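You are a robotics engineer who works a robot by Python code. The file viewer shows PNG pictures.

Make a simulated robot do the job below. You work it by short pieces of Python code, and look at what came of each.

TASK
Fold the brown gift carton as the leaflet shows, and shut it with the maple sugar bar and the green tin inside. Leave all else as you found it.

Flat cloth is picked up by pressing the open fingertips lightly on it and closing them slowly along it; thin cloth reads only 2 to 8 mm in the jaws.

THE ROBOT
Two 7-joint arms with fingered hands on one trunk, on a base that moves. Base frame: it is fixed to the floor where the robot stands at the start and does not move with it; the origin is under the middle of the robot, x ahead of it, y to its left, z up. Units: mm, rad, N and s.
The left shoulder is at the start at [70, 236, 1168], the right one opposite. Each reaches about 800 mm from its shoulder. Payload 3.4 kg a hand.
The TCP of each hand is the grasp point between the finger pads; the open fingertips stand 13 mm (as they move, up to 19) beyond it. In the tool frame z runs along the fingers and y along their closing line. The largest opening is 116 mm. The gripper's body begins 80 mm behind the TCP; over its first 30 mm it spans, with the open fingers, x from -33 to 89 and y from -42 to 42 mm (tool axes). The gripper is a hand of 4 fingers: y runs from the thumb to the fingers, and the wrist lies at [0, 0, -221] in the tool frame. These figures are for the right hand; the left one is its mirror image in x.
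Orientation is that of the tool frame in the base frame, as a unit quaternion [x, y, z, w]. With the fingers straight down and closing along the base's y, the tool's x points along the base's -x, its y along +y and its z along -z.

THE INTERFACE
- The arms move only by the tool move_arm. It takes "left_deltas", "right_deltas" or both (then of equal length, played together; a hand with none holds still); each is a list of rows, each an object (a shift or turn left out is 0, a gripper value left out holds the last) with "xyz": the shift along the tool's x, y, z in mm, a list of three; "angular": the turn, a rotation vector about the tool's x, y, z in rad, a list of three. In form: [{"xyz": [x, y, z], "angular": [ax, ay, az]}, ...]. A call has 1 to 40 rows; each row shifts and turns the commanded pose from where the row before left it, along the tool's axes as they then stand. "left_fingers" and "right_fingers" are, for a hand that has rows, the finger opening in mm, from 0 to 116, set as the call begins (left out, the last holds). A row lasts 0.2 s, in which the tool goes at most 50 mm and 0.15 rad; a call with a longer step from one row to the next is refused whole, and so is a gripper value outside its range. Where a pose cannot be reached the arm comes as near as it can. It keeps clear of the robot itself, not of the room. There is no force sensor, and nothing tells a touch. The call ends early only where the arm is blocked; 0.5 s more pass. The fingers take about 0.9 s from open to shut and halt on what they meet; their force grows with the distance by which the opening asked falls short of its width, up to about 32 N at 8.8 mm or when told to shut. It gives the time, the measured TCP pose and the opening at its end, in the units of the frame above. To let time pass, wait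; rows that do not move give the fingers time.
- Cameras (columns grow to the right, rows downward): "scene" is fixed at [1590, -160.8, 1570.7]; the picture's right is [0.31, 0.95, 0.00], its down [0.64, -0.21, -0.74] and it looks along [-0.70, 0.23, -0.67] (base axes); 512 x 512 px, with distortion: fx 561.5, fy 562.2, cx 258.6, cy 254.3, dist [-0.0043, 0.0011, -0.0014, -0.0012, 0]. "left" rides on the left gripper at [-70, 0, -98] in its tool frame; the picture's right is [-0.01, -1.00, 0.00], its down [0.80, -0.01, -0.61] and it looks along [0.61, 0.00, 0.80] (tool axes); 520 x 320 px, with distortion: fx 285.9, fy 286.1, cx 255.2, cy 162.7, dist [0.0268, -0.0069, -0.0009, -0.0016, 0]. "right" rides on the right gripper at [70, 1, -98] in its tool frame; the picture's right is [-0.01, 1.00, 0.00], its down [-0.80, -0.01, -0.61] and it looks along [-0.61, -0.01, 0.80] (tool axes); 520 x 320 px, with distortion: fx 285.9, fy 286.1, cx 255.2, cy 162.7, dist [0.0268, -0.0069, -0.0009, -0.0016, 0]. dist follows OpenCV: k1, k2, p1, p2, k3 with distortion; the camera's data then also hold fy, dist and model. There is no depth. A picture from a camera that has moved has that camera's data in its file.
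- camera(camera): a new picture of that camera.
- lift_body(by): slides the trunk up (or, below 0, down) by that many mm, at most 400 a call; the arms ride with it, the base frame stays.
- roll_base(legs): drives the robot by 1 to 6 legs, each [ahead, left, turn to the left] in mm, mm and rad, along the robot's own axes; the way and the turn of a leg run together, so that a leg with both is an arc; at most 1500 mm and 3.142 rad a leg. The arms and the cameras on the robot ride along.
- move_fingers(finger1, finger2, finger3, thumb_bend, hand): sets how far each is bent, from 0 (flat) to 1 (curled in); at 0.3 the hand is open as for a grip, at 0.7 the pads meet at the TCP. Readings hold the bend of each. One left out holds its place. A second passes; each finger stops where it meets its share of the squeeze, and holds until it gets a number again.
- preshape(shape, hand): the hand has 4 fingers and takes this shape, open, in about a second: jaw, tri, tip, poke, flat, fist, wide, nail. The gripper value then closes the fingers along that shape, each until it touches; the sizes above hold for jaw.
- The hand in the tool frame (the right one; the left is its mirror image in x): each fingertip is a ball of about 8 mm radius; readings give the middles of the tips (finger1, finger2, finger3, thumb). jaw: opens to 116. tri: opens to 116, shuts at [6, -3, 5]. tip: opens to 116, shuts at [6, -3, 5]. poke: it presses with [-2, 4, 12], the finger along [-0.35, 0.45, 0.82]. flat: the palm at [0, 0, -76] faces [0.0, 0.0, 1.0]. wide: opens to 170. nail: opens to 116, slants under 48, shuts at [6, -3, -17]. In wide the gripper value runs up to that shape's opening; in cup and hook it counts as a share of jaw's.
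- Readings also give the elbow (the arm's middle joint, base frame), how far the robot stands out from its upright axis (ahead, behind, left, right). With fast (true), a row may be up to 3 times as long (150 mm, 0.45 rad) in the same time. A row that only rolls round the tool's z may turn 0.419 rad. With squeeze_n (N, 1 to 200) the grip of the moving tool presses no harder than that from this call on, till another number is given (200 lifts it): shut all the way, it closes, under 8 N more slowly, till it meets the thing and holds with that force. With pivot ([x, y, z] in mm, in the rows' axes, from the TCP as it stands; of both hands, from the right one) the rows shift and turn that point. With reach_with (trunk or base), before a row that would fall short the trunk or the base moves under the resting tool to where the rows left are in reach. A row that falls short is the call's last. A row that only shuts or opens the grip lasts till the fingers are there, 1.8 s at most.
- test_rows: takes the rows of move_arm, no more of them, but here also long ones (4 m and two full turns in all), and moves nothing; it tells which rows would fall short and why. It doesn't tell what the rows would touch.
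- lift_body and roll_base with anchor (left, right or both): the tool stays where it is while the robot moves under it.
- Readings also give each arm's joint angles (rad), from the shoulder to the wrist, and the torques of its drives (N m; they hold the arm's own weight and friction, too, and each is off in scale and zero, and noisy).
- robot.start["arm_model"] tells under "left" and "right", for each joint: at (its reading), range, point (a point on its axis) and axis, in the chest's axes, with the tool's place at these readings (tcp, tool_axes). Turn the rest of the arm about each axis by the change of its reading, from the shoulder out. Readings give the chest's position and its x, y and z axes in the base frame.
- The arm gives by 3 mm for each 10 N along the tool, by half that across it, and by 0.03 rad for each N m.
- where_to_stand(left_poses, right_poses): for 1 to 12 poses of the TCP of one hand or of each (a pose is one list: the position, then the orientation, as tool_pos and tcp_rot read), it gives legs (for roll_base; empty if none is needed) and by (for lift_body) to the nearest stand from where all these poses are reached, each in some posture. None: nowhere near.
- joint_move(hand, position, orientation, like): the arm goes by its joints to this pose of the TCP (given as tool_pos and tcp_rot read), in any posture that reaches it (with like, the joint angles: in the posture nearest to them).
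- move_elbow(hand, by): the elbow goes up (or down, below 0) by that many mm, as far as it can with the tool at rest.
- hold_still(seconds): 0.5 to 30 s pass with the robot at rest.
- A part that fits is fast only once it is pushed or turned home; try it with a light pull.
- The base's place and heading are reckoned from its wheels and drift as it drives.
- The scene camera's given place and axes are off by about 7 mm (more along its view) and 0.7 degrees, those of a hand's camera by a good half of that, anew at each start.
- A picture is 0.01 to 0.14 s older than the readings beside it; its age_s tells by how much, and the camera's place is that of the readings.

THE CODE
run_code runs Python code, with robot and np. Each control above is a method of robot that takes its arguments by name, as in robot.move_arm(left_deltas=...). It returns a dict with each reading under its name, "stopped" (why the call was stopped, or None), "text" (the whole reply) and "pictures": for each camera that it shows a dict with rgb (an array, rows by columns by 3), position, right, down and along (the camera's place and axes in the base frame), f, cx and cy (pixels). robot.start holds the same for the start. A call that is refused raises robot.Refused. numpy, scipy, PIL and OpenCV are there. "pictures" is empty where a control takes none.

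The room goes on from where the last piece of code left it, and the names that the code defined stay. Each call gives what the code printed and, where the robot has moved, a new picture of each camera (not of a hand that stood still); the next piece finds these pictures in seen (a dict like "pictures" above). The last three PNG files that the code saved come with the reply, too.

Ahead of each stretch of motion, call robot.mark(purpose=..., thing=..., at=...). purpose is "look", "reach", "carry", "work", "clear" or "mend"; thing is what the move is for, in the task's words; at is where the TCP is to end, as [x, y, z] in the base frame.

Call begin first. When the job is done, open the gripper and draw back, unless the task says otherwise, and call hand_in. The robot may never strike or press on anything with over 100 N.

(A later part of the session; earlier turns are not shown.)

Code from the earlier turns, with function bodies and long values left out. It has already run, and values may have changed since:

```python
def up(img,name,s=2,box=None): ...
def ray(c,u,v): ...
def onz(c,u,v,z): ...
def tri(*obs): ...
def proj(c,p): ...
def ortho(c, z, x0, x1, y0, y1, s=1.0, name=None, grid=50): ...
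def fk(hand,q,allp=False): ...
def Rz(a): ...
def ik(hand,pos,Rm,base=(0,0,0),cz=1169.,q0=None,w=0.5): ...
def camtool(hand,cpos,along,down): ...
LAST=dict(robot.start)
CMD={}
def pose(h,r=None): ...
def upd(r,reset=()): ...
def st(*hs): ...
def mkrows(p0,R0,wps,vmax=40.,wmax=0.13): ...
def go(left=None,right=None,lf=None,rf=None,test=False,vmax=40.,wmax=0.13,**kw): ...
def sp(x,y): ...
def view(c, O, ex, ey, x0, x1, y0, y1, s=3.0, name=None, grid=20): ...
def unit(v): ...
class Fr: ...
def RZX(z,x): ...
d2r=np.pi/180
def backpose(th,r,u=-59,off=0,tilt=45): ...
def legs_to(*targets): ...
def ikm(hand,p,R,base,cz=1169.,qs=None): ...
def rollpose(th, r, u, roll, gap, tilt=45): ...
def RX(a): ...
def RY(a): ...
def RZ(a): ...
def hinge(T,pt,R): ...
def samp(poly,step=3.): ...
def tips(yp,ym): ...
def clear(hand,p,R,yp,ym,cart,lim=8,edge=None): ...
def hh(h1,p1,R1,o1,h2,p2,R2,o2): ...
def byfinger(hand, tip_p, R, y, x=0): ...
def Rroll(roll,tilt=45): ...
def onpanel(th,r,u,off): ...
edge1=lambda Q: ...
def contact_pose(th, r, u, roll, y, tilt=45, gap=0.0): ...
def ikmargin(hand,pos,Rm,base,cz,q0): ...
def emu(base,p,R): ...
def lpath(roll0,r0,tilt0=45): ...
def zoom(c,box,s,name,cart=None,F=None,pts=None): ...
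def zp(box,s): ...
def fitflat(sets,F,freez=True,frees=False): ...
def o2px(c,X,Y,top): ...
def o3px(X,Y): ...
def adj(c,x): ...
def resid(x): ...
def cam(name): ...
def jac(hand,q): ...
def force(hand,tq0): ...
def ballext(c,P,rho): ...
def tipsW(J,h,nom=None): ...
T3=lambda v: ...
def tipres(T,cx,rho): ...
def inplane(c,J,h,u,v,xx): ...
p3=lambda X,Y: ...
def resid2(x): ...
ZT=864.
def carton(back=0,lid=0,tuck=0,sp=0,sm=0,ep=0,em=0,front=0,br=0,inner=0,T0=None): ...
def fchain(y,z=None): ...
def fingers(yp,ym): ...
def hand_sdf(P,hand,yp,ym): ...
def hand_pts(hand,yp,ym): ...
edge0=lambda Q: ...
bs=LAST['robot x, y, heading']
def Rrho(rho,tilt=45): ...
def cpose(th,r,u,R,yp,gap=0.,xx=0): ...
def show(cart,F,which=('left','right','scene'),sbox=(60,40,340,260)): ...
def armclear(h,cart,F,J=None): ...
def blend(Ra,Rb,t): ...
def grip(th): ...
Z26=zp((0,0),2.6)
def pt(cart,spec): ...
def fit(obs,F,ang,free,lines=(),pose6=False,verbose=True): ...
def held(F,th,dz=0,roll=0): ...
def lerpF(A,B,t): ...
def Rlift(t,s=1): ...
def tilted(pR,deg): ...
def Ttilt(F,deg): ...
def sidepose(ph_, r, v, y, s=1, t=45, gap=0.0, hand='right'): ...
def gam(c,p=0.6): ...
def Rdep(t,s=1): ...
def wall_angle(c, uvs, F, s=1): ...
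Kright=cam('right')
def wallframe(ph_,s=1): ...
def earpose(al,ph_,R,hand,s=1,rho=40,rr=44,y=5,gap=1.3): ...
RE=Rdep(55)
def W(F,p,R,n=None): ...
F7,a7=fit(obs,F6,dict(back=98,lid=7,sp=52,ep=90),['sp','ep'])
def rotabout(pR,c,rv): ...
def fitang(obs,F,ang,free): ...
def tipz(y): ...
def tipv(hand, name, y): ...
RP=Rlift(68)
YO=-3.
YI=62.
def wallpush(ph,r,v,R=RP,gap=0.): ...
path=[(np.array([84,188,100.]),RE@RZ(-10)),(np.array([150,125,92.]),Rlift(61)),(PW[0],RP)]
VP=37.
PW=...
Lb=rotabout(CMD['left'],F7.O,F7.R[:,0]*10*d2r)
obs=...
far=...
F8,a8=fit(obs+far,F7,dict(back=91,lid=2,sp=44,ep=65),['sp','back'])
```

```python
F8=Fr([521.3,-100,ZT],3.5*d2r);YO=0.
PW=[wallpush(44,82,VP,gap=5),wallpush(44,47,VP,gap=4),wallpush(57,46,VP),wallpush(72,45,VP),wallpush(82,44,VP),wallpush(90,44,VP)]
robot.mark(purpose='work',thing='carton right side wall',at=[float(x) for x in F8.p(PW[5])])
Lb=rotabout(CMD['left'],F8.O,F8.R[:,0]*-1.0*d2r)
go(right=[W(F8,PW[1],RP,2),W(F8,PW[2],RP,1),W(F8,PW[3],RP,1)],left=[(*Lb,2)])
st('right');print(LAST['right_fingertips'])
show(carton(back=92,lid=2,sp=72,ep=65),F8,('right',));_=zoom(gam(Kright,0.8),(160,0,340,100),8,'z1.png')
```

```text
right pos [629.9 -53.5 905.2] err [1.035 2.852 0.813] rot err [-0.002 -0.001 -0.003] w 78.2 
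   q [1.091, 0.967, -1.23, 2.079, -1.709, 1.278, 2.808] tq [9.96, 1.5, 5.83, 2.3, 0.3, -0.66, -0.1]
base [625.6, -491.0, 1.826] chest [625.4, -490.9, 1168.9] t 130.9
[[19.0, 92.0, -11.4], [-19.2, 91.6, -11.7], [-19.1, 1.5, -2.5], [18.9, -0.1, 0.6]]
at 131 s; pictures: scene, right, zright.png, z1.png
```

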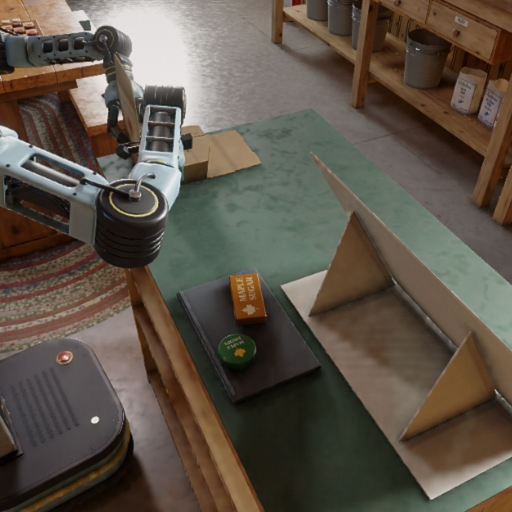

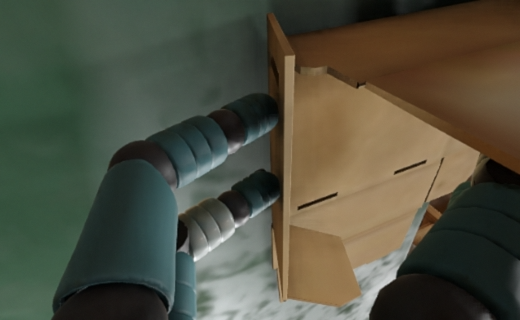

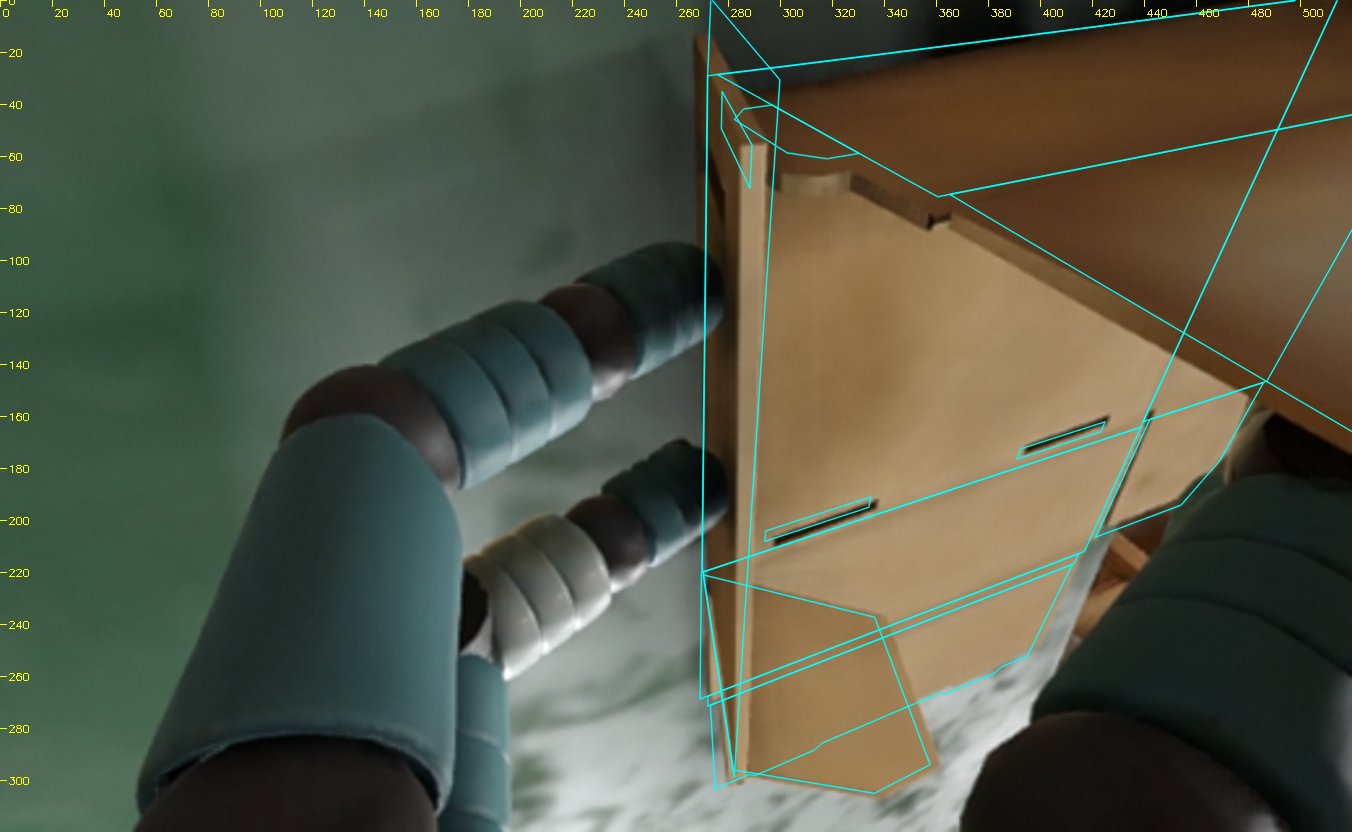

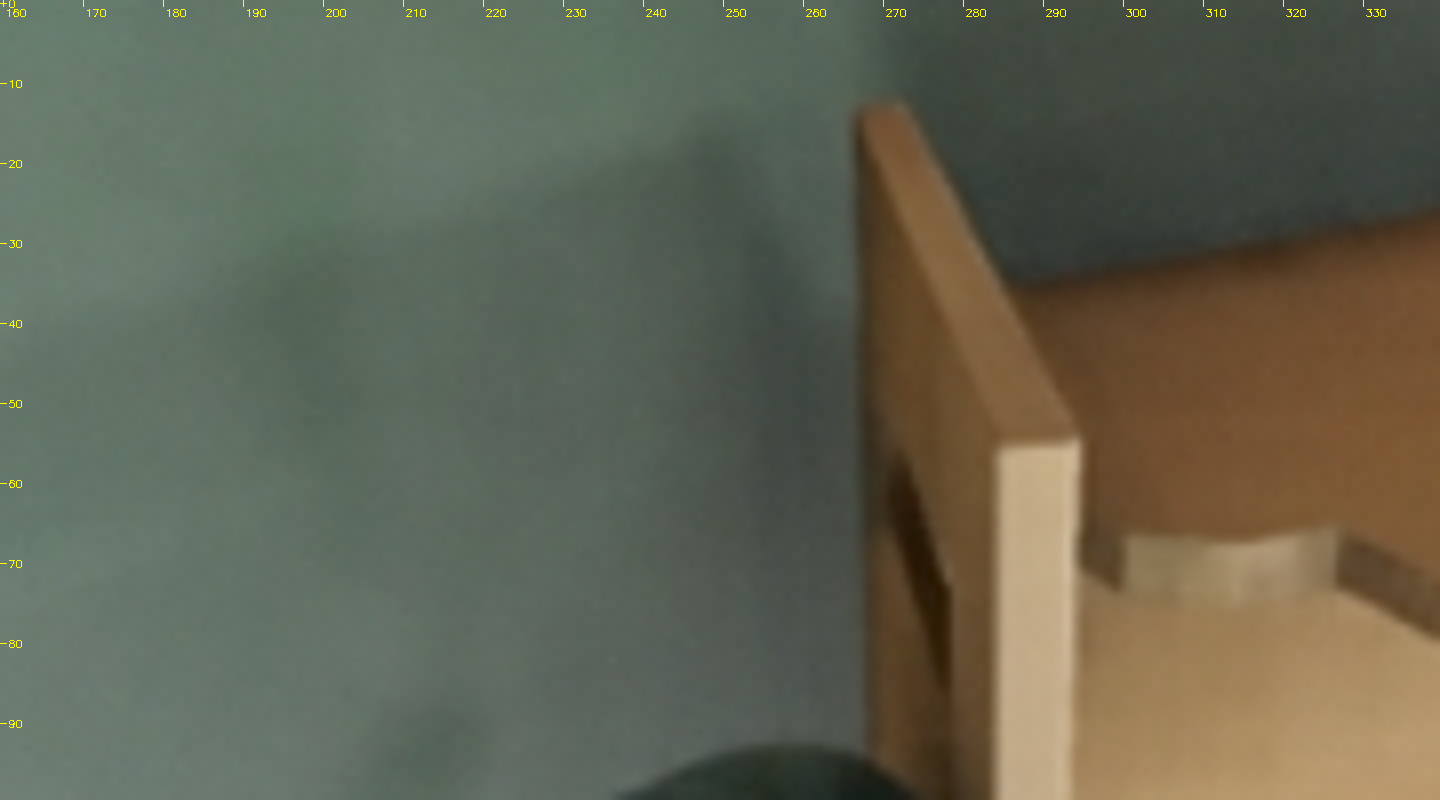

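```python
z8=zp((160,0),8)
obs=[(Kright,('tab1',3),z8(1122,592)),(Kright,('tab1',4),z8(1245,602)),(Kright,('tab1',5),z8(1337,587)),(Kright,('back',2),Z26(928,229)),
(Kright,('sidep',2),z8(1080,440)),(Kright,('sidep',1),z8(903,103))]
far=[(Kright,('fslot1',1,2),Z26(775,542)),(Kright,('fslot1',0,3),Z26(876,504)),(Kright,('fslot-1',0,3),Z26(1025,451)),(Kright,('fslot-1',1,2),Z26(1108,420)),(Kright,('sidep',3),Z26(746,778))]
fit(obs+far,F8,dict(back=91,lid=2,sp=72,ep=65),['sp','back'])
G,a,T=fit(obs+far,F8,dict(back=91,lid=2,sp=72,ep=65),['sp','back'],pose6=True)
cc=carton(**a,T0=T)
rh,nh=wallframe(a['sp']);n_=T[:3,:3]@nh;P0=cc['sidep'][0]-2.5*n_
for uv in [z8(950,585),z8(948,695),z8(903,455),z8(888,520)]:
    o,d=ray(Kright,*uv);o=G.inv(o);d=d@G.R;q=o+d*((P0-o)@n_)/(d@n_);print('slot corner v,r',q[1].round(1),((q-cc['sidep'][0])@rh).round(1))
print('tab inner face v',cc['tab1'][:,1].round(1))
```

```text
O [521.667 -97.584 864.   ] deg 5.51 {'back': 91.4, 'lid': 2.0, 'sp': 71.7, 'ep': 65.0}  res [ 0.4 -0.9 -0.1 -0.2  0.5 -1.  -0.3  1.5 -0.3 -1.  -1.6  0.7  0.3  0.3  1.   0.8  0.6  0.9  1.2  1.4  0.8  2.2]
O [521.217 -97.448 864.   ] deg 5.48 {'back': 91.2, 'lid': 2.0, 'sp': 71.7, 'ep': 65.0} [-0.353  0.002 -0.561] res [ 0.6 -1.   0.  -0.2  0.6 -1.  -0.4  1.6 -0.   0.  -1.1  0.7 -0.2 -0.9  0.4 -0.2 -0.2  0.1  0.2  0.6  0.1  0.2]
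slot corner v,r -0.9 45.3
slot corner v,r 4.6 44.5
slot corner v,r -1.1 27.2
slot corner v,r 4.9 19.3
tab inner face v [0.6 0.6 0.7 1.1 1.2 1.2]
at 131 s; pictures: none, as the robot has not moved
```

```python
F8=Fr([521.5,-97.5,ZT],5.5*d2r)
Lb=rotabout(CMD['left'],F8.O,F8.R[:,0]*-2.2*d2r)
pc=F8.inv(CMD['right'][0]);print(pc,F8.inv(pose('right')[0]))
vv=pc[1]
tqR=np.array(LAST['right_joint torques'])
go(right=[W(F8,wallpush(73,45,vv),RP,1),W(F8,wallpush(82,44,vv),RP,1),W(F8,wallpush(90.5,44,vv),RP,2)],left=[(*Lb,1)])
st('right');print(LAST['right_fingertips'],force('right',tqR),F8.inv(pose('right')[0]))
show(carton(back=93,lid=2,sp=90,ep=65),F8,('right',));_=zoom(gam(Kright,0.7),(200,0,380,100),8,'z1.png')
```

```text
[110.815  30.668  40.387] [112.118  33.408  41.2  ]
right pos [614.6 -56.1 908.4] err [ 0.23   1.648 -0.524] rot err [-0.003 -0.001 -0.002] w 76.8 
   q [1.108, 0.915, -1.23, 2.054, -1.703, 1.302, 2.8] tq [10.96, -0.12, 5.81, 2.19, 0.48, -0.78, -0.13]
base [625.6, -491.0, 1.826] chest [625.4, -490.8, 1168.9] t 132.4
[[19.0, 92.0, -11.4], [-19.2, 91.6, -11.7], [-19.0, 3.0, -2.1], [19.4, 0.9, -0.8]] [ 1.212  0.548 -0.987] [96.639 32.286 44.4  ]
at 132 s; pictures: scene, right, zright.png, z1.png
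```

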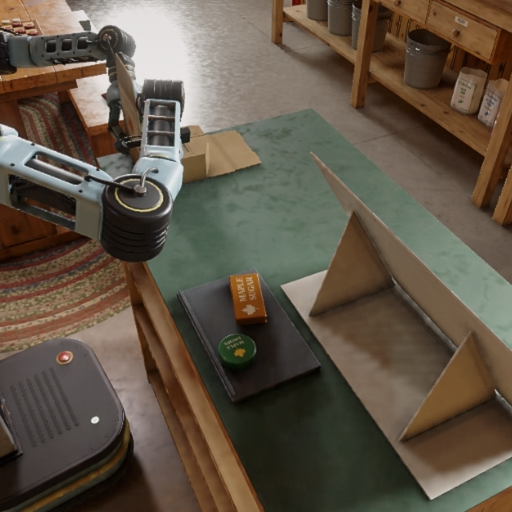

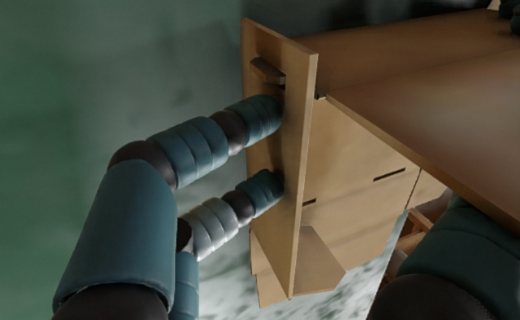

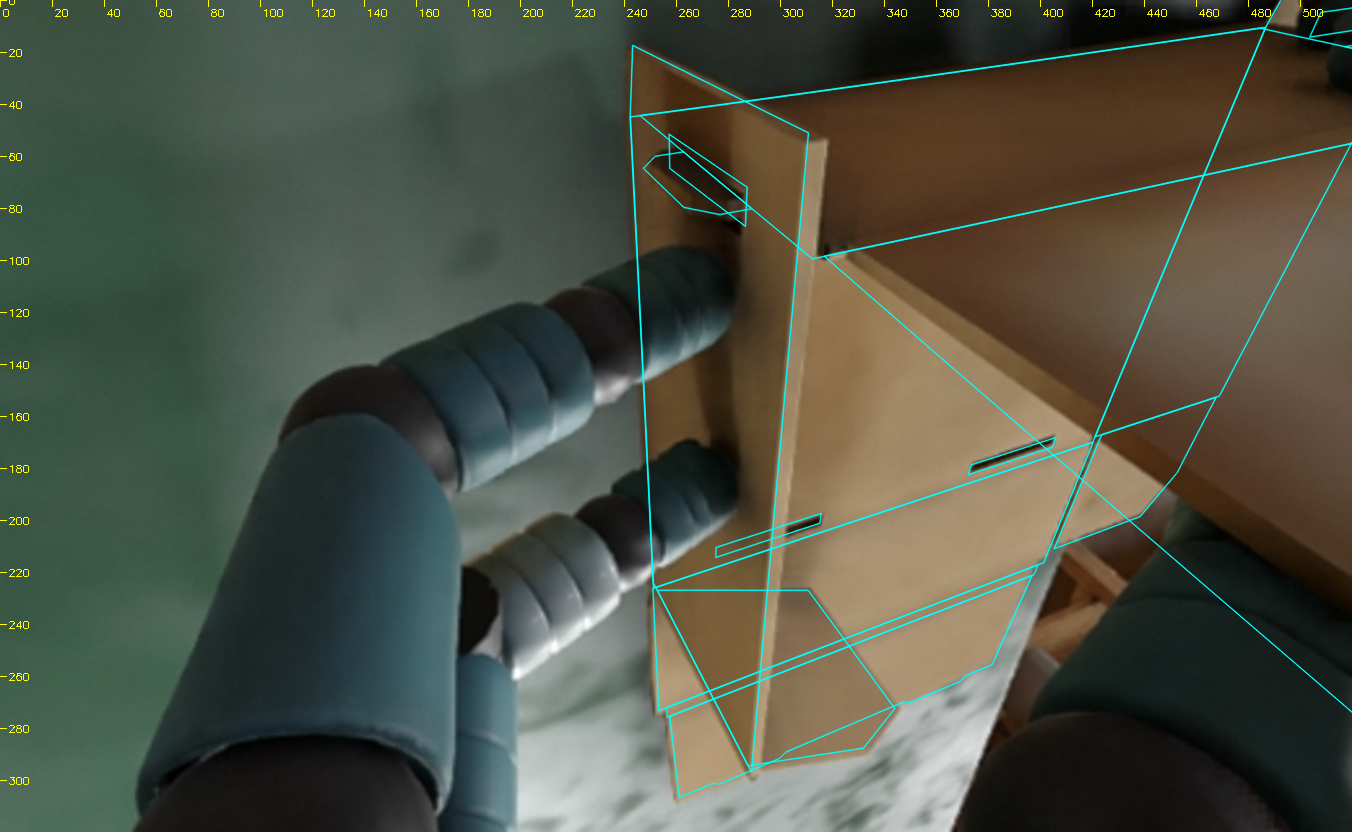

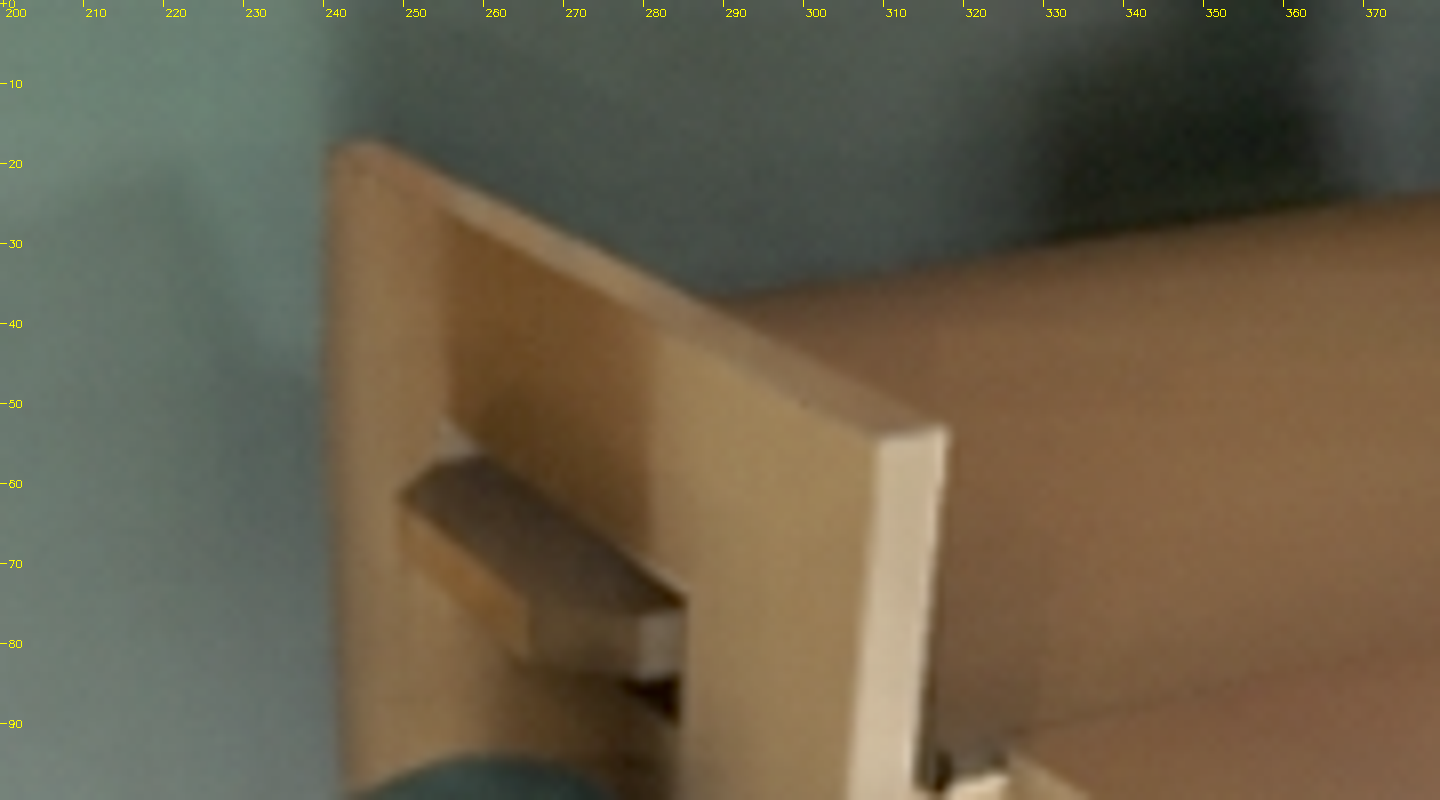

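```python
F9,a9=fit([(Kright,('fslot-1',0,3),Z26(973,469)),(Kright,('fslot-1',1,2),Z26(1054,441)),(Kright,('sidep',2),zp((200,0),8)(946,430)),(Kright,('sidep',1),zp((200,0),8)(375,142)),(Kright,('sidep',3),Z26(762,772)),(Kright,('inner',2),Z26(678,798))],F8,dict(back=93,lid=0,sp=90,ep=65),['sp','lid'],lines=[(Kright,('lid',1,2),Z26(1000,370)),(Kright,('lid',1,2),Z26(1170,490))])
print(armclear('right',carton(**a9),F9),F9.inv(LAST['right_elbow']),[F9.inv(t).round(1) for t in tipsW(LAST,'right')])
show(carton(**a9),F9,('left','scene'))
```

```text
O [519.752 -96.679 864.   ] deg 5.36 {'back': 93.0, 'lid': -3.3, 'sp': 90.9, 'ep': 65.0}  res [-0.4  0.6  0.7  1.   0.  -1.3  0.   1.2 -0.8 -0.9  1.2 -0.3 -0.8  0.4]
76.7523522030162 [459.696 -95.908 229.2  ] [array([17.2, 12.6, 89.4]), array([17.6, 50.8, 89.4]), array([96.2, 50.5, 47.4]), array([97.7, 12.1, 45.5])]
at 132 s; pictures: zleft.png, zscene.png
```

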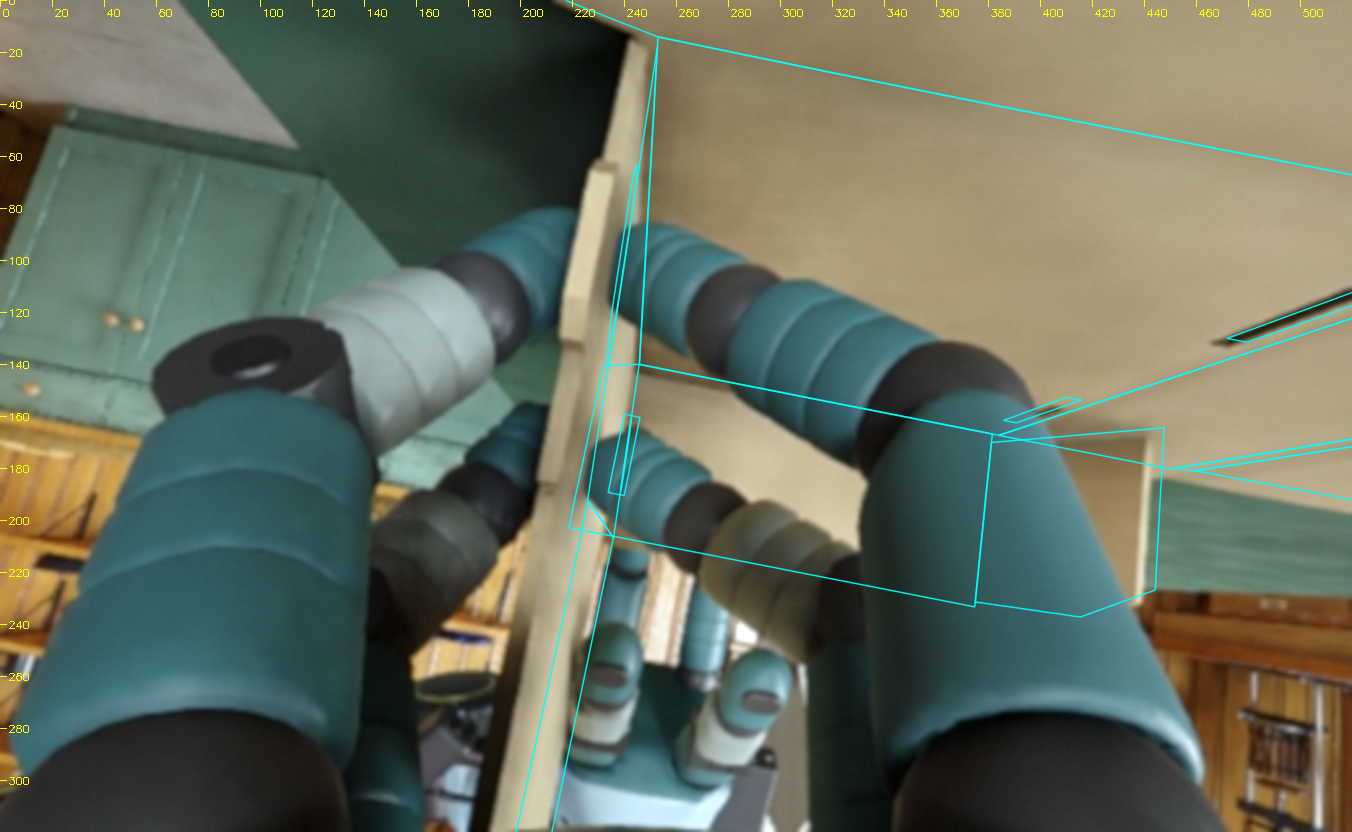

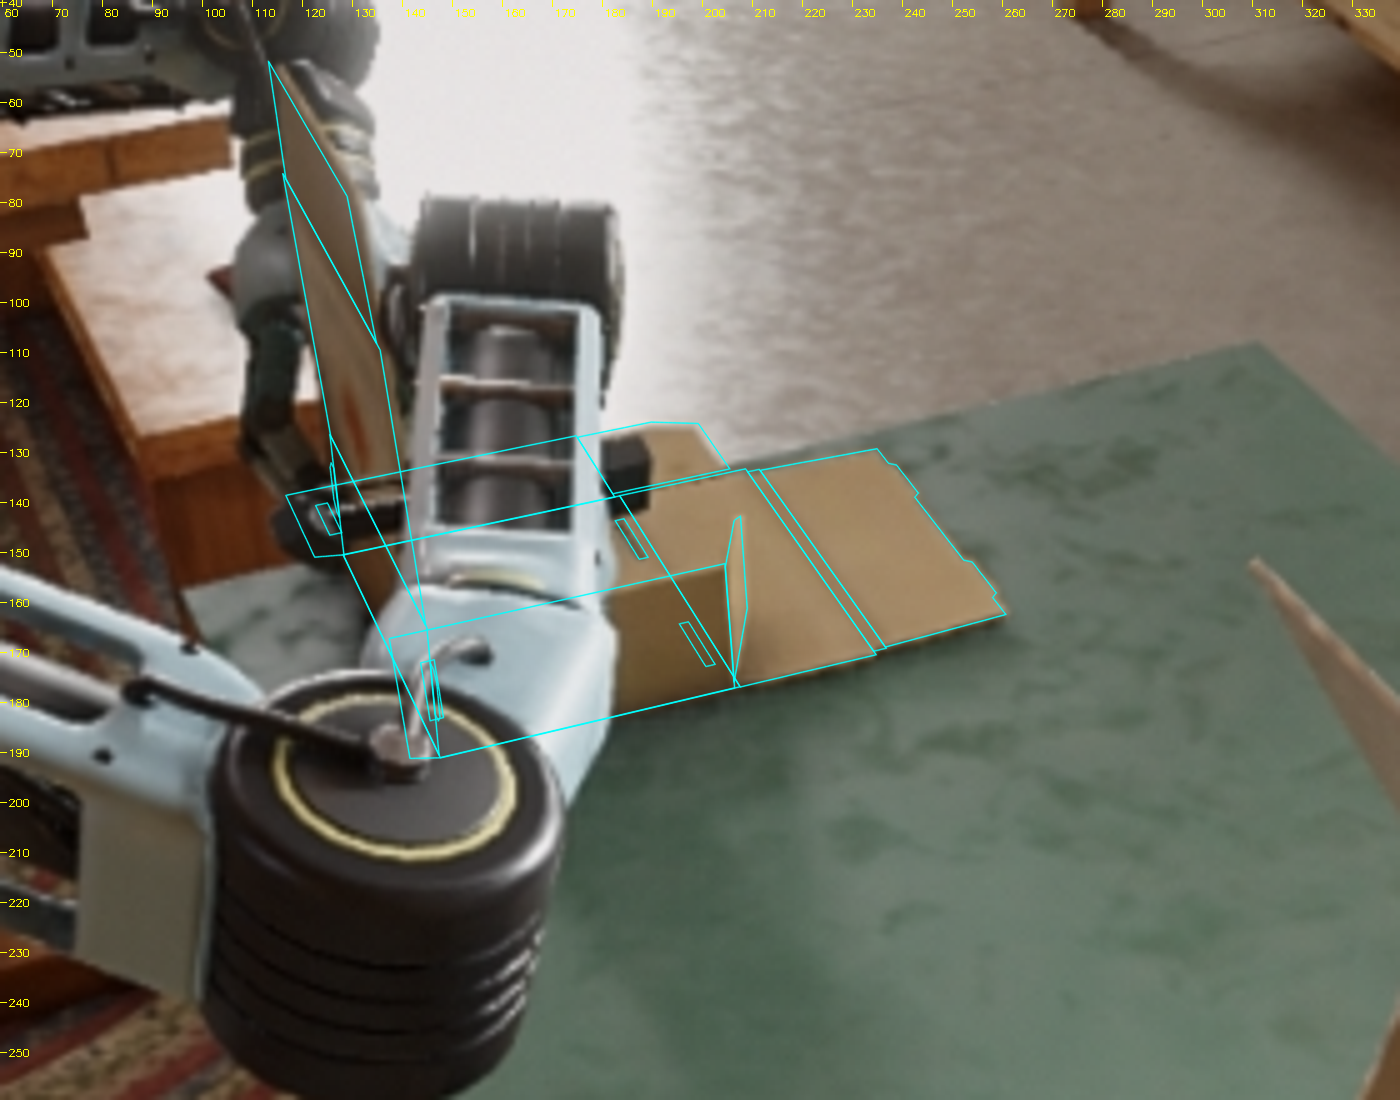

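```python
robot.mark(purpose='reach',thing='carton right side wall',at=[float(x) for x in F9.p(np.array([98,36,43.]))])
pc=F9.inv(CMD['right'][0]);print(pc)
go(right=[W(F9,[pc[0],34.5,pc[2]-1],RP,1)])
upd(robot.move_fingers(finger1=0.72,finger2=0.72,hand='right'));print(LAST['right_fingertips'],LAST['right_bend'])
upd(robot.hold_still(seconds=1.0));print(LAST['right_fingertips'],LAST['right_bend'])
st();print([F9.inv(t).round(1) for t in tipsW(LAST,'right')])
show(carton(**a9),F9,('right',))
```

```text
[97.842 29.917 44.924]
[[19.0, 25.5, 11.0], [-19.1, 26.5, 11.1], [-19.1, 4.8, -3.4], [19.0, 3.4, 0.6]] [0.56, 0.56, 0.78, 0.77]
[[19.1, 9.2, 5.0], [-19.5, 11.2, 6.2], [-19.0, -1.2, -0.1], [18.7, -3.7, 1.9]] [0.68, 0.67, 0.74, 0.75]
left pos [461.1 -92.9 902.5] err [ 0.509 -2.215  1.234] rot err [-0.004  0.001 -0.007] w 0.2 
   q [0.805, 0.703, -0.902, 1.735, -1.45, 1.4, 0.737] tq [9.47, 1.51, 4.4, 2.98, 0.12, -0.43, 0.16]
right pos [613.9 -53.7 907.2] err [-0.042 -0.515 -0.724] rot err [-0.004  0.006  0.008] w 0.2 
   q [1.108, 0.906, -1.23, 2.033, -1.702, 1.302, 2.78] tq [10.54, 1.49, 5.98, 1.58, 0.21, -0.68, 0.03]
base [625.6, -491.0, 1.826] chest [625.1, -491.0, 1168.9] t 135.8
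[array([87.5, 14.8, 42.1]), array([84.9, 53.4, 41.7]), array([98.7, 53. , 42.8]), array([100.6,  15.3,  40.1])]
at 136 s; pictures: scene, right, zright.png
```

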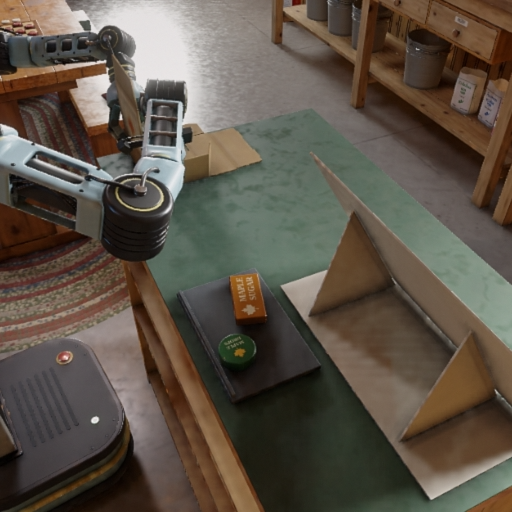

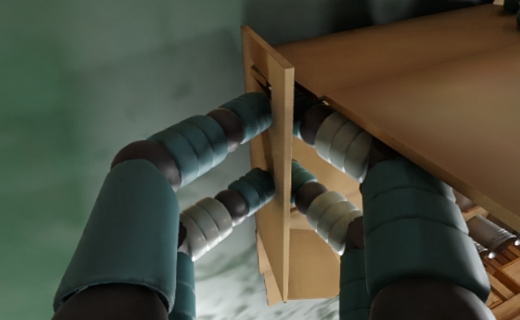

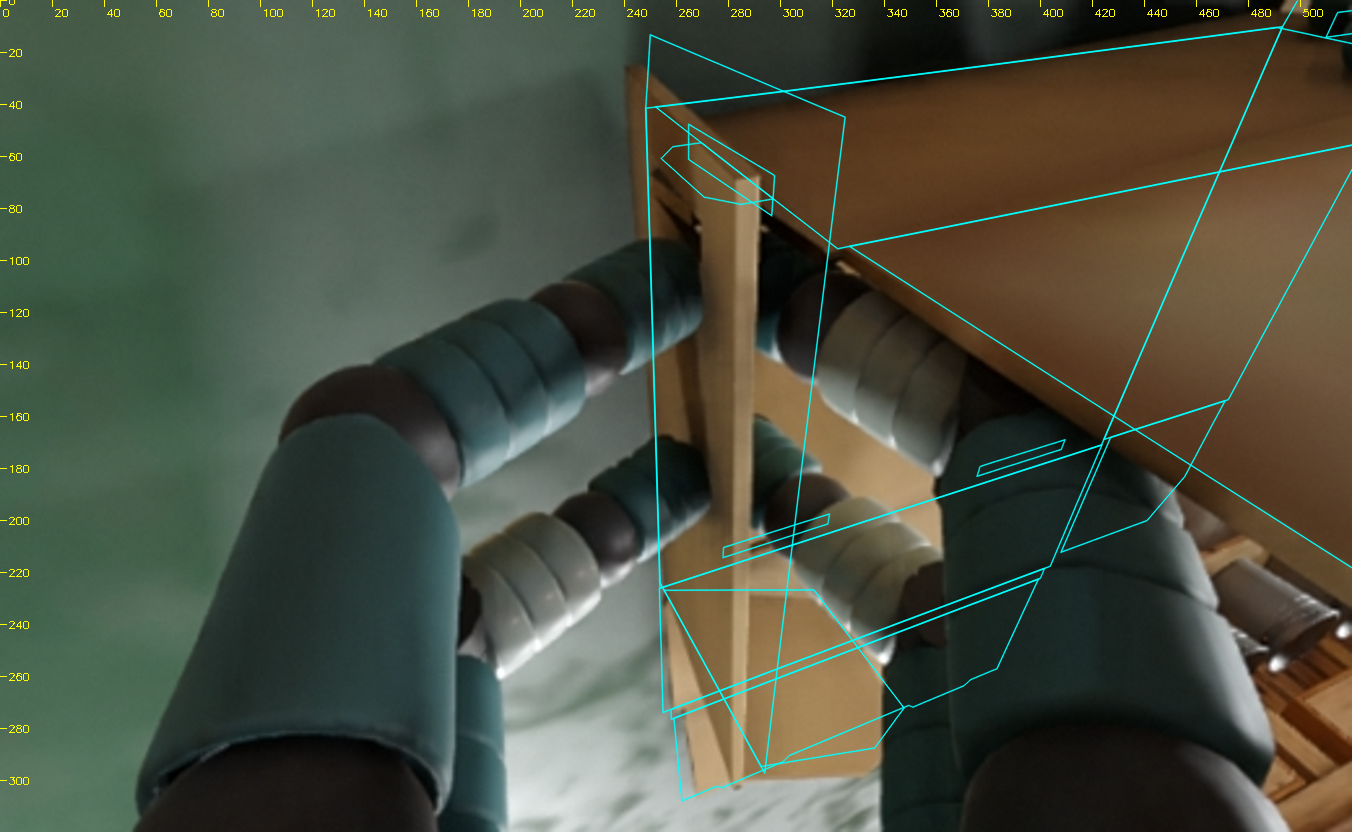

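```python
Kleft=cam('left');Kscene=cam('scene');zoom(Kscene,(140,105,280,195),10,'z1.png',carton(**a9),F9)
F10,a10=fit([(Kright,('sidep',2),Z26(759,176)),(Kright,('sidep',1),Z26(645,66)),(Kright,('sidep',3),Z26(742,786)),(Kright,('inner',2),Z26(694,793))],F9,dict(back=93,lid=-4,sp=83,ep=65),['sp'])
zoom(Kright,(0,0,520,320),2.6,'z2.png',carton(**a10),F10);zoom(Kleft,(0,0,520,320),2.6,'z3.png',carton(**a10),F10)
print([F10.inv(t).round(1) for t in tipsW(LAST,'right')],[F10.inv(t).round(1) for t in tipsW(LAST,'left')],F10.inv(pose('left')[0]));print((F10.R.T@pose('left')[1]).round(2))
```

```text
O [519.891 -94.598 864.   ] deg 7.3 {'back': 93.0, 'lid': -4.0, 'sp': 82.1, 'ep': 65.0}  res [ 0.3 -0.7 -0.3  0.2 -0.4  1.9  2.7  1.9]
[array([87.5,  9.8, 42.1]), array([86.2, 48.4, 41.7]), array([100.1,  47.6,  42.8]), array([100.7,   9.9,  40.1])] [array([-67.1,  -8.5,  23.2]), array([-39.1,  -7.5,  48.9]), array([-44.3,   9.4,  52.5]), array([-69.4,   7.1,  24.6])] [-58.099   9.151  38.5  ]
[[ 0.74  0.01  0.67]
 [ 0.13 -0.98 -0.13]
 [ 0.66  0.18 -0.73]]
at 136 s; pictures: z1.png, z2.png, z3.png
```

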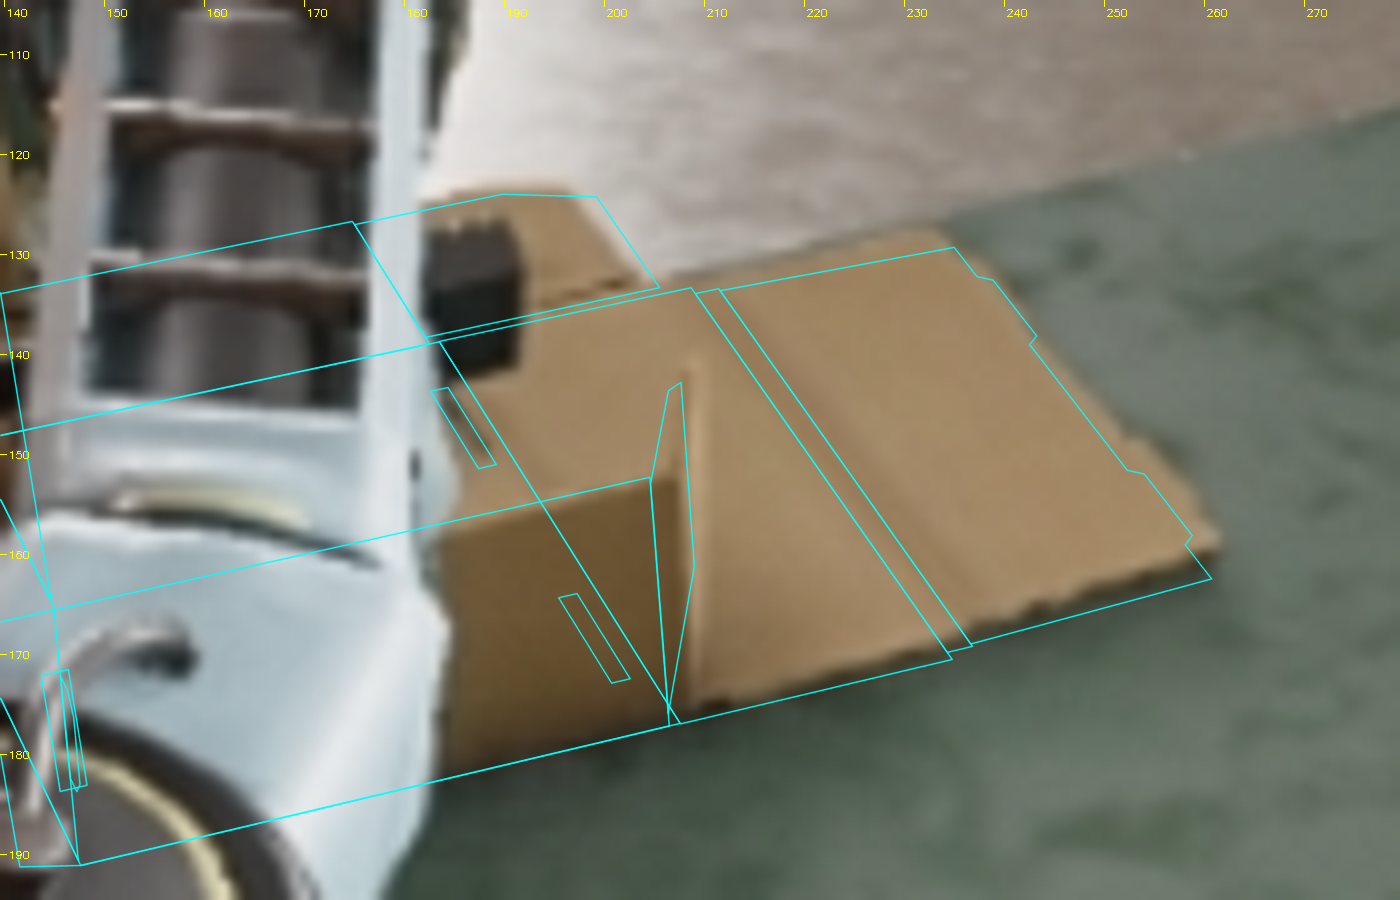

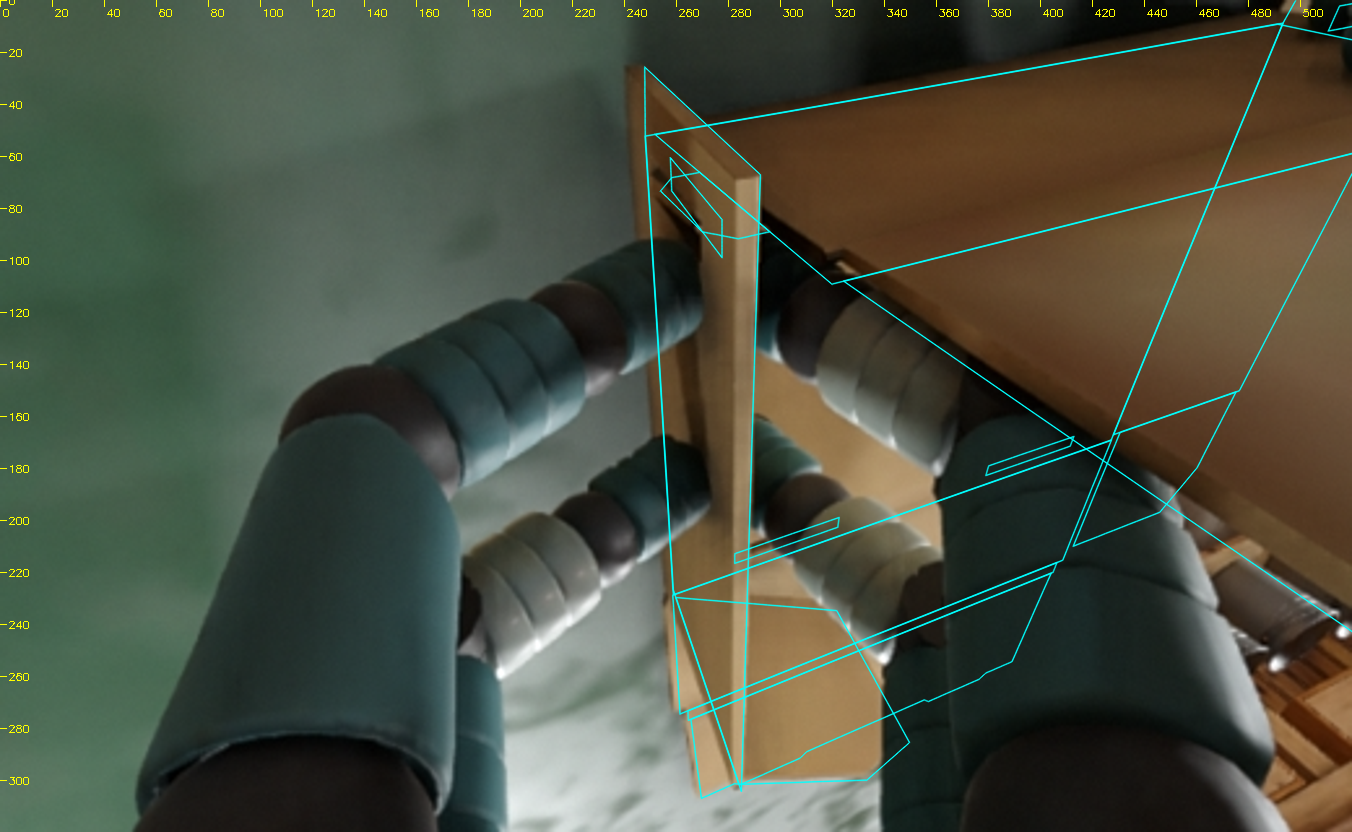

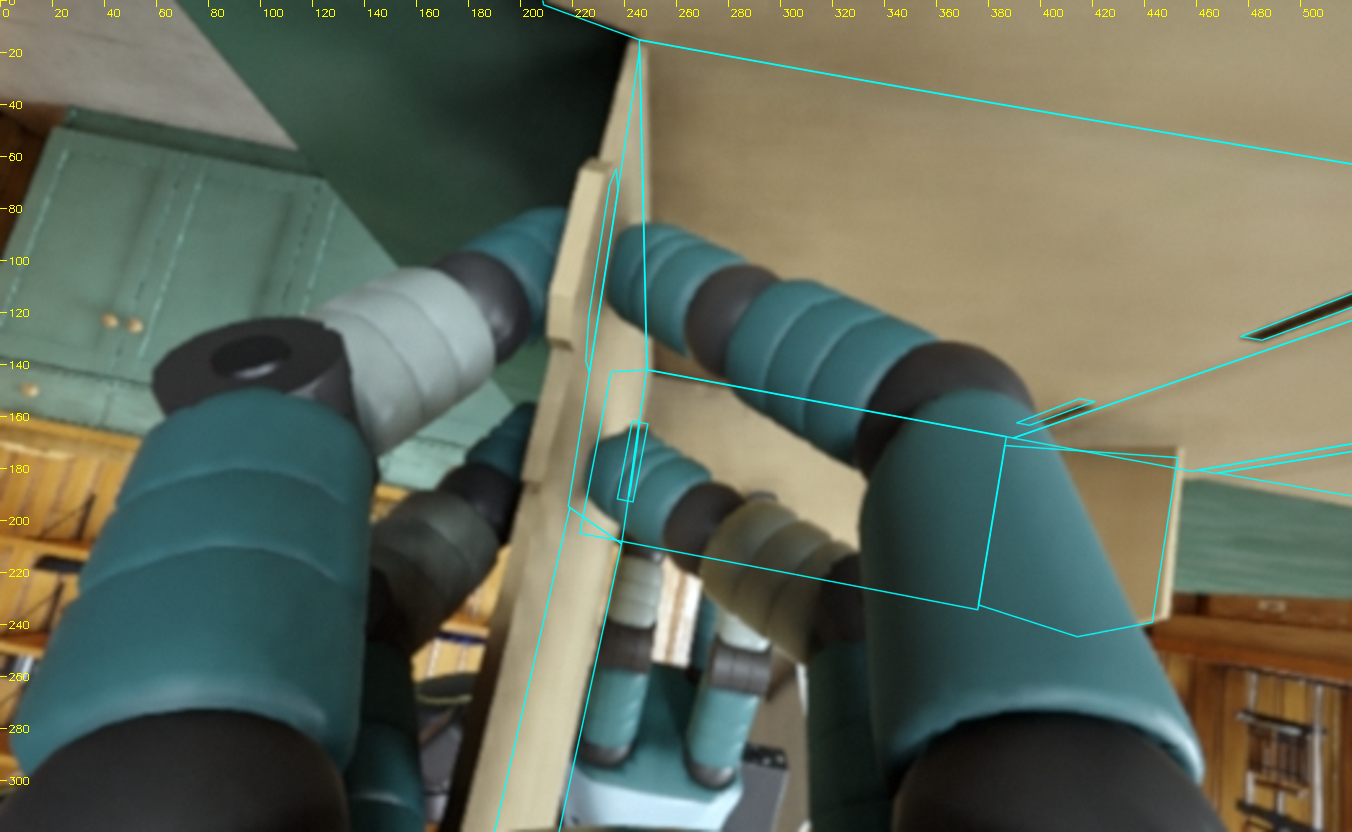

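```python
FT=Fr([512,-92,ZT],16*d2r)
def RLh(t,psi,pit=0): return RZ(psi)@RX(pit)@Rlift(90-t,-1)
def tsd(Q):
    # distance of base-frame points to the table slab
    a=((437-0.12*(Q[:,1]+180))-Q[:,0])/np.hypot(1,0.12);b=((-180+0.125*(Q[:,0]-437))-Q[:,1])/np.hypot(1,.125);c=Q[:,2]-862
    d=np.stack([a,b,c],1);return np.linalg.norm(np.maximum(d,0),axis=1)+np.minimum(d.max(1),0)
def clr(hand,p,R,yp,ym,cart,F,lim=8):
    res=[s for s in clear(hand,p,R,yp,ym,cart,lim) if 'table' not in s]
    N,A,r=hand_pts(hand,yp,ym);Q=np.array([F.p(q) for q in A@R.T+p]);d=tsd(Q)-r
    for k in dict.fromkeys(N):
        m=min(d[i] for i in range(len(N)) if N[i]==k)
        if m<lim: res.append('%s/table %.1f'%(k,m))
    return ' '.join(res).replace('f+a','IN').replace('f+b','IF').replace('f-a','ON').replace('f-b','OF')
YP=[92,92];YM=[92,8]
def pOF(tip,R): return np.array(tip,float)-R@tipv('left','OF',YM[1])
def touch(tip0,dirn,R,cart,part,finger='f-b',gap=2.5,far=40):
    # back the finger off along dirn until it just touches the part
    P=samp(cart[part])
    for off in np.arange(far,-10,-0.5):
        p=pOF(np.array(tip0)+off*np.array(dirn),R)
        if hand_sdf((P-p)@R,'left',YP,YM)[finger].min()<gap: break
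    return p,off
base=dict(back=90,lid=0,sp=90,ep=65)
def reach(hand,p,R,F):
    q,er,mar=ikm(hand,*F(p,R),bs);return 'ik %.1f mar %.2f'%(er,mar)
R1=RLh(48,0);A1=[]
print('wall')
for ph,r in[(0,50),(25,48),(50,46),(72,44),(88,43)]:
    rh,nh=wallframe(ph,-1);c=carton(**base,sm=ph);p,off=touch(np.array([-85.8,100,0])+r*rh,-nh,R1,c,'sidem');A1.append((p,R1));print(ph,p.round(1),off,clr('left',p,R1,YP,YM,c,FT),reach('left',p,R1,FT))
print('ear');A2=[]
for al,ph,t,ps in[(0,75,45,0),(20,70,42,0),(45,66,38,-3),(70,60,35,-8),(92,55,35,-12)]:
    R=RLh(t,ps);rh,nh=wallframe(ph,-1);a=al*d2r;vh=np.array([0,1.,0]);e=np.cos(a)*vh+np.sin(a)*nh;out=np.sin(a)*vh-np.cos(a)*nh
    c=carton(**base,sm=ph,em=al);p,off=touch(np.array([-85.8,131,0])+38*rh+38*e,out,R,c,'earm');A2.append((p,R));print(al,p.round(1),off,clr('left',p,R,YP,YM,c,FT),reach('left',p,R,FT))
```

```text
wall
0 [-134.5   81.    -2.9] 12.5 OF/sidem 2.1 ik 0.0 mar 0.91
25 [-132.2   81.    20.8] 10.0 OF/sidem 2.0 ik 0.0 mar 0.89
50 [-121.7   81.    38.4] 10.0 OF/sidem 2.0 ik 0.0 mar 0.88
72 [-107.6   81.    48.3] 10.0 OF/sidem 2.1 ik 0.0 mar 0.87
88 [-96.   81.   52.2] 10.0 OF/sidem 2.1 ik 0.0 mar 0.86
ear
0 [-103.5  150.    43.6] 10.0 OF/earm 2.1 ik 0.0 mar 0.71
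20 [-93.1 151.1  46.3] 10.0 OF/earm 2.1 ik 0.0 mar 0.69
45 [-81.2 145.8  52. ] 10.0 OF/earm 2.1 ik 0.0 mar 0.61
70 [-76.1 134.1  58.1] 10.0 OF/earm 2.1 ik 0.0 mar 0.55
92 [-76.8 120.4  62.1] 10.0 OF/earm 2.1 ik 0.0 mar 0.51
at 136 s; pictures: none, as the robot has not moved
```

```python
base2=dict(back=90,lid=0,sp=90,ep=65,sm=48,em=50)
def flapgeom(be,ga):
    c=carton(front=be,br=ga/2,inner=ga/2);H=c['inner'][0].copy();e=unit(c['inner'][-1]-c['inner'][0]);e[0]=0;e=unit(e);H[0]=0
    return H,e,np.array([0,e[2],-e[1]])
print('panel');A3=[]
for be,ga,d,t,ps in[(0,0,32,62,28),(7,25,33,62,26),(8,55,35,62,20),(8,85,36,62,12),(8,112,36,62,2)]:
    H,e,o=flapgeom(be,ga);R=RLh(t,ps);c=carton(**base2,front=be,br=ga/2,inner=ga/2)
    p,off=touch(H+d*e+[-70,0,0],o,R,c,'inner');A3.append((p,R));print(ga,p.round(1),off,clr('left',p,R,YP,YM,c,FT),reach('left',p,R,FT))
print('front');A4=[]
for be,ga,r,t,ps in[(0,60,50,62,22),(20,60,50,62,22),(40,60,50,60,22),(60,60,50,55,22)]:
    b=be*d2r;e=np.array([0,np.cos(b),np.sin(b)]);o=np.array([0,e[2],-e[1]]);R=RLh(t,ps)
    c=carton(**{**base2,'em':50 if be<45 else 68},front=be,br=ga/2,inner=ga/2)
    p,off=touch(np.array([-73,133.5,0])+r*e,o,R,c,'front');A4.append((p,R));print(be,p.round(1),off,clr('left',p,R,YP,YM,c,FT),reach('left',p,R,FT))
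```

```text
panel
0 [-62.  217.7  -0.4] 10.0 cam/sidem -15.4 IN/earm 1.2 body/earm -0.1 cam/earm -15.5 OF/inner 2.0 ik 0.0 mar 0.91
25 [-62.6 219.3  26.2] 12.5 cam/sidem 2.9 body/earm 5.8 cam/earm -7.2 OF/inner 2.1 ik 0.0 mar 0.88
55 [-64.5 211.4  46.8] 14.0 OF/inner 2.1 ik 0.0 mar 0.97
85 [-67.1 193.   59.7] 13.5 OF/inner 2.4 ik 0.0 mar 0.98
112 [-70.4 171.9  60.8] 11.5 OF/inner 2.0 ik 0.0 mar 0.79
front
0 [-66.8 165.5  -0.4] 10.0 IN/sidem 7.4 body/sidem -11.1 cam/sidem -17.4 wrist/sidem 3.6 IN/earm 4.6 IF/earm 1.4 body/earm -5.4 wrist/earm 5.5 OF/front 2.1 ik 0.0 mar 0.97
20 [-66.8 166.4  15.9] 11.5 ON/sidem 5.3 body/sidem -5.5 cam/sidem -10.9 body/earm 2.0 OF/front 2.5 ik 0.0 mar 0.91
40 [-66.5 162.9  31.1] 14.0 ON/sidem -4.1 body/sidem 0.3 cam/sidem 3.2 ON/earm 6.5 OF/front 2.4 IF/inner -3.4 ik 0.0 mar 0.79
60 [-65.8 155.2  44.7] 16.5 ON/sidem -7.4 OF/sidem 7.1 OF/earm 6.7 OF/front 2.3 IN/inner -2.3 ik 0.0 mar 0.60
at 136 s; pictures: none, as the robot has not moved
```

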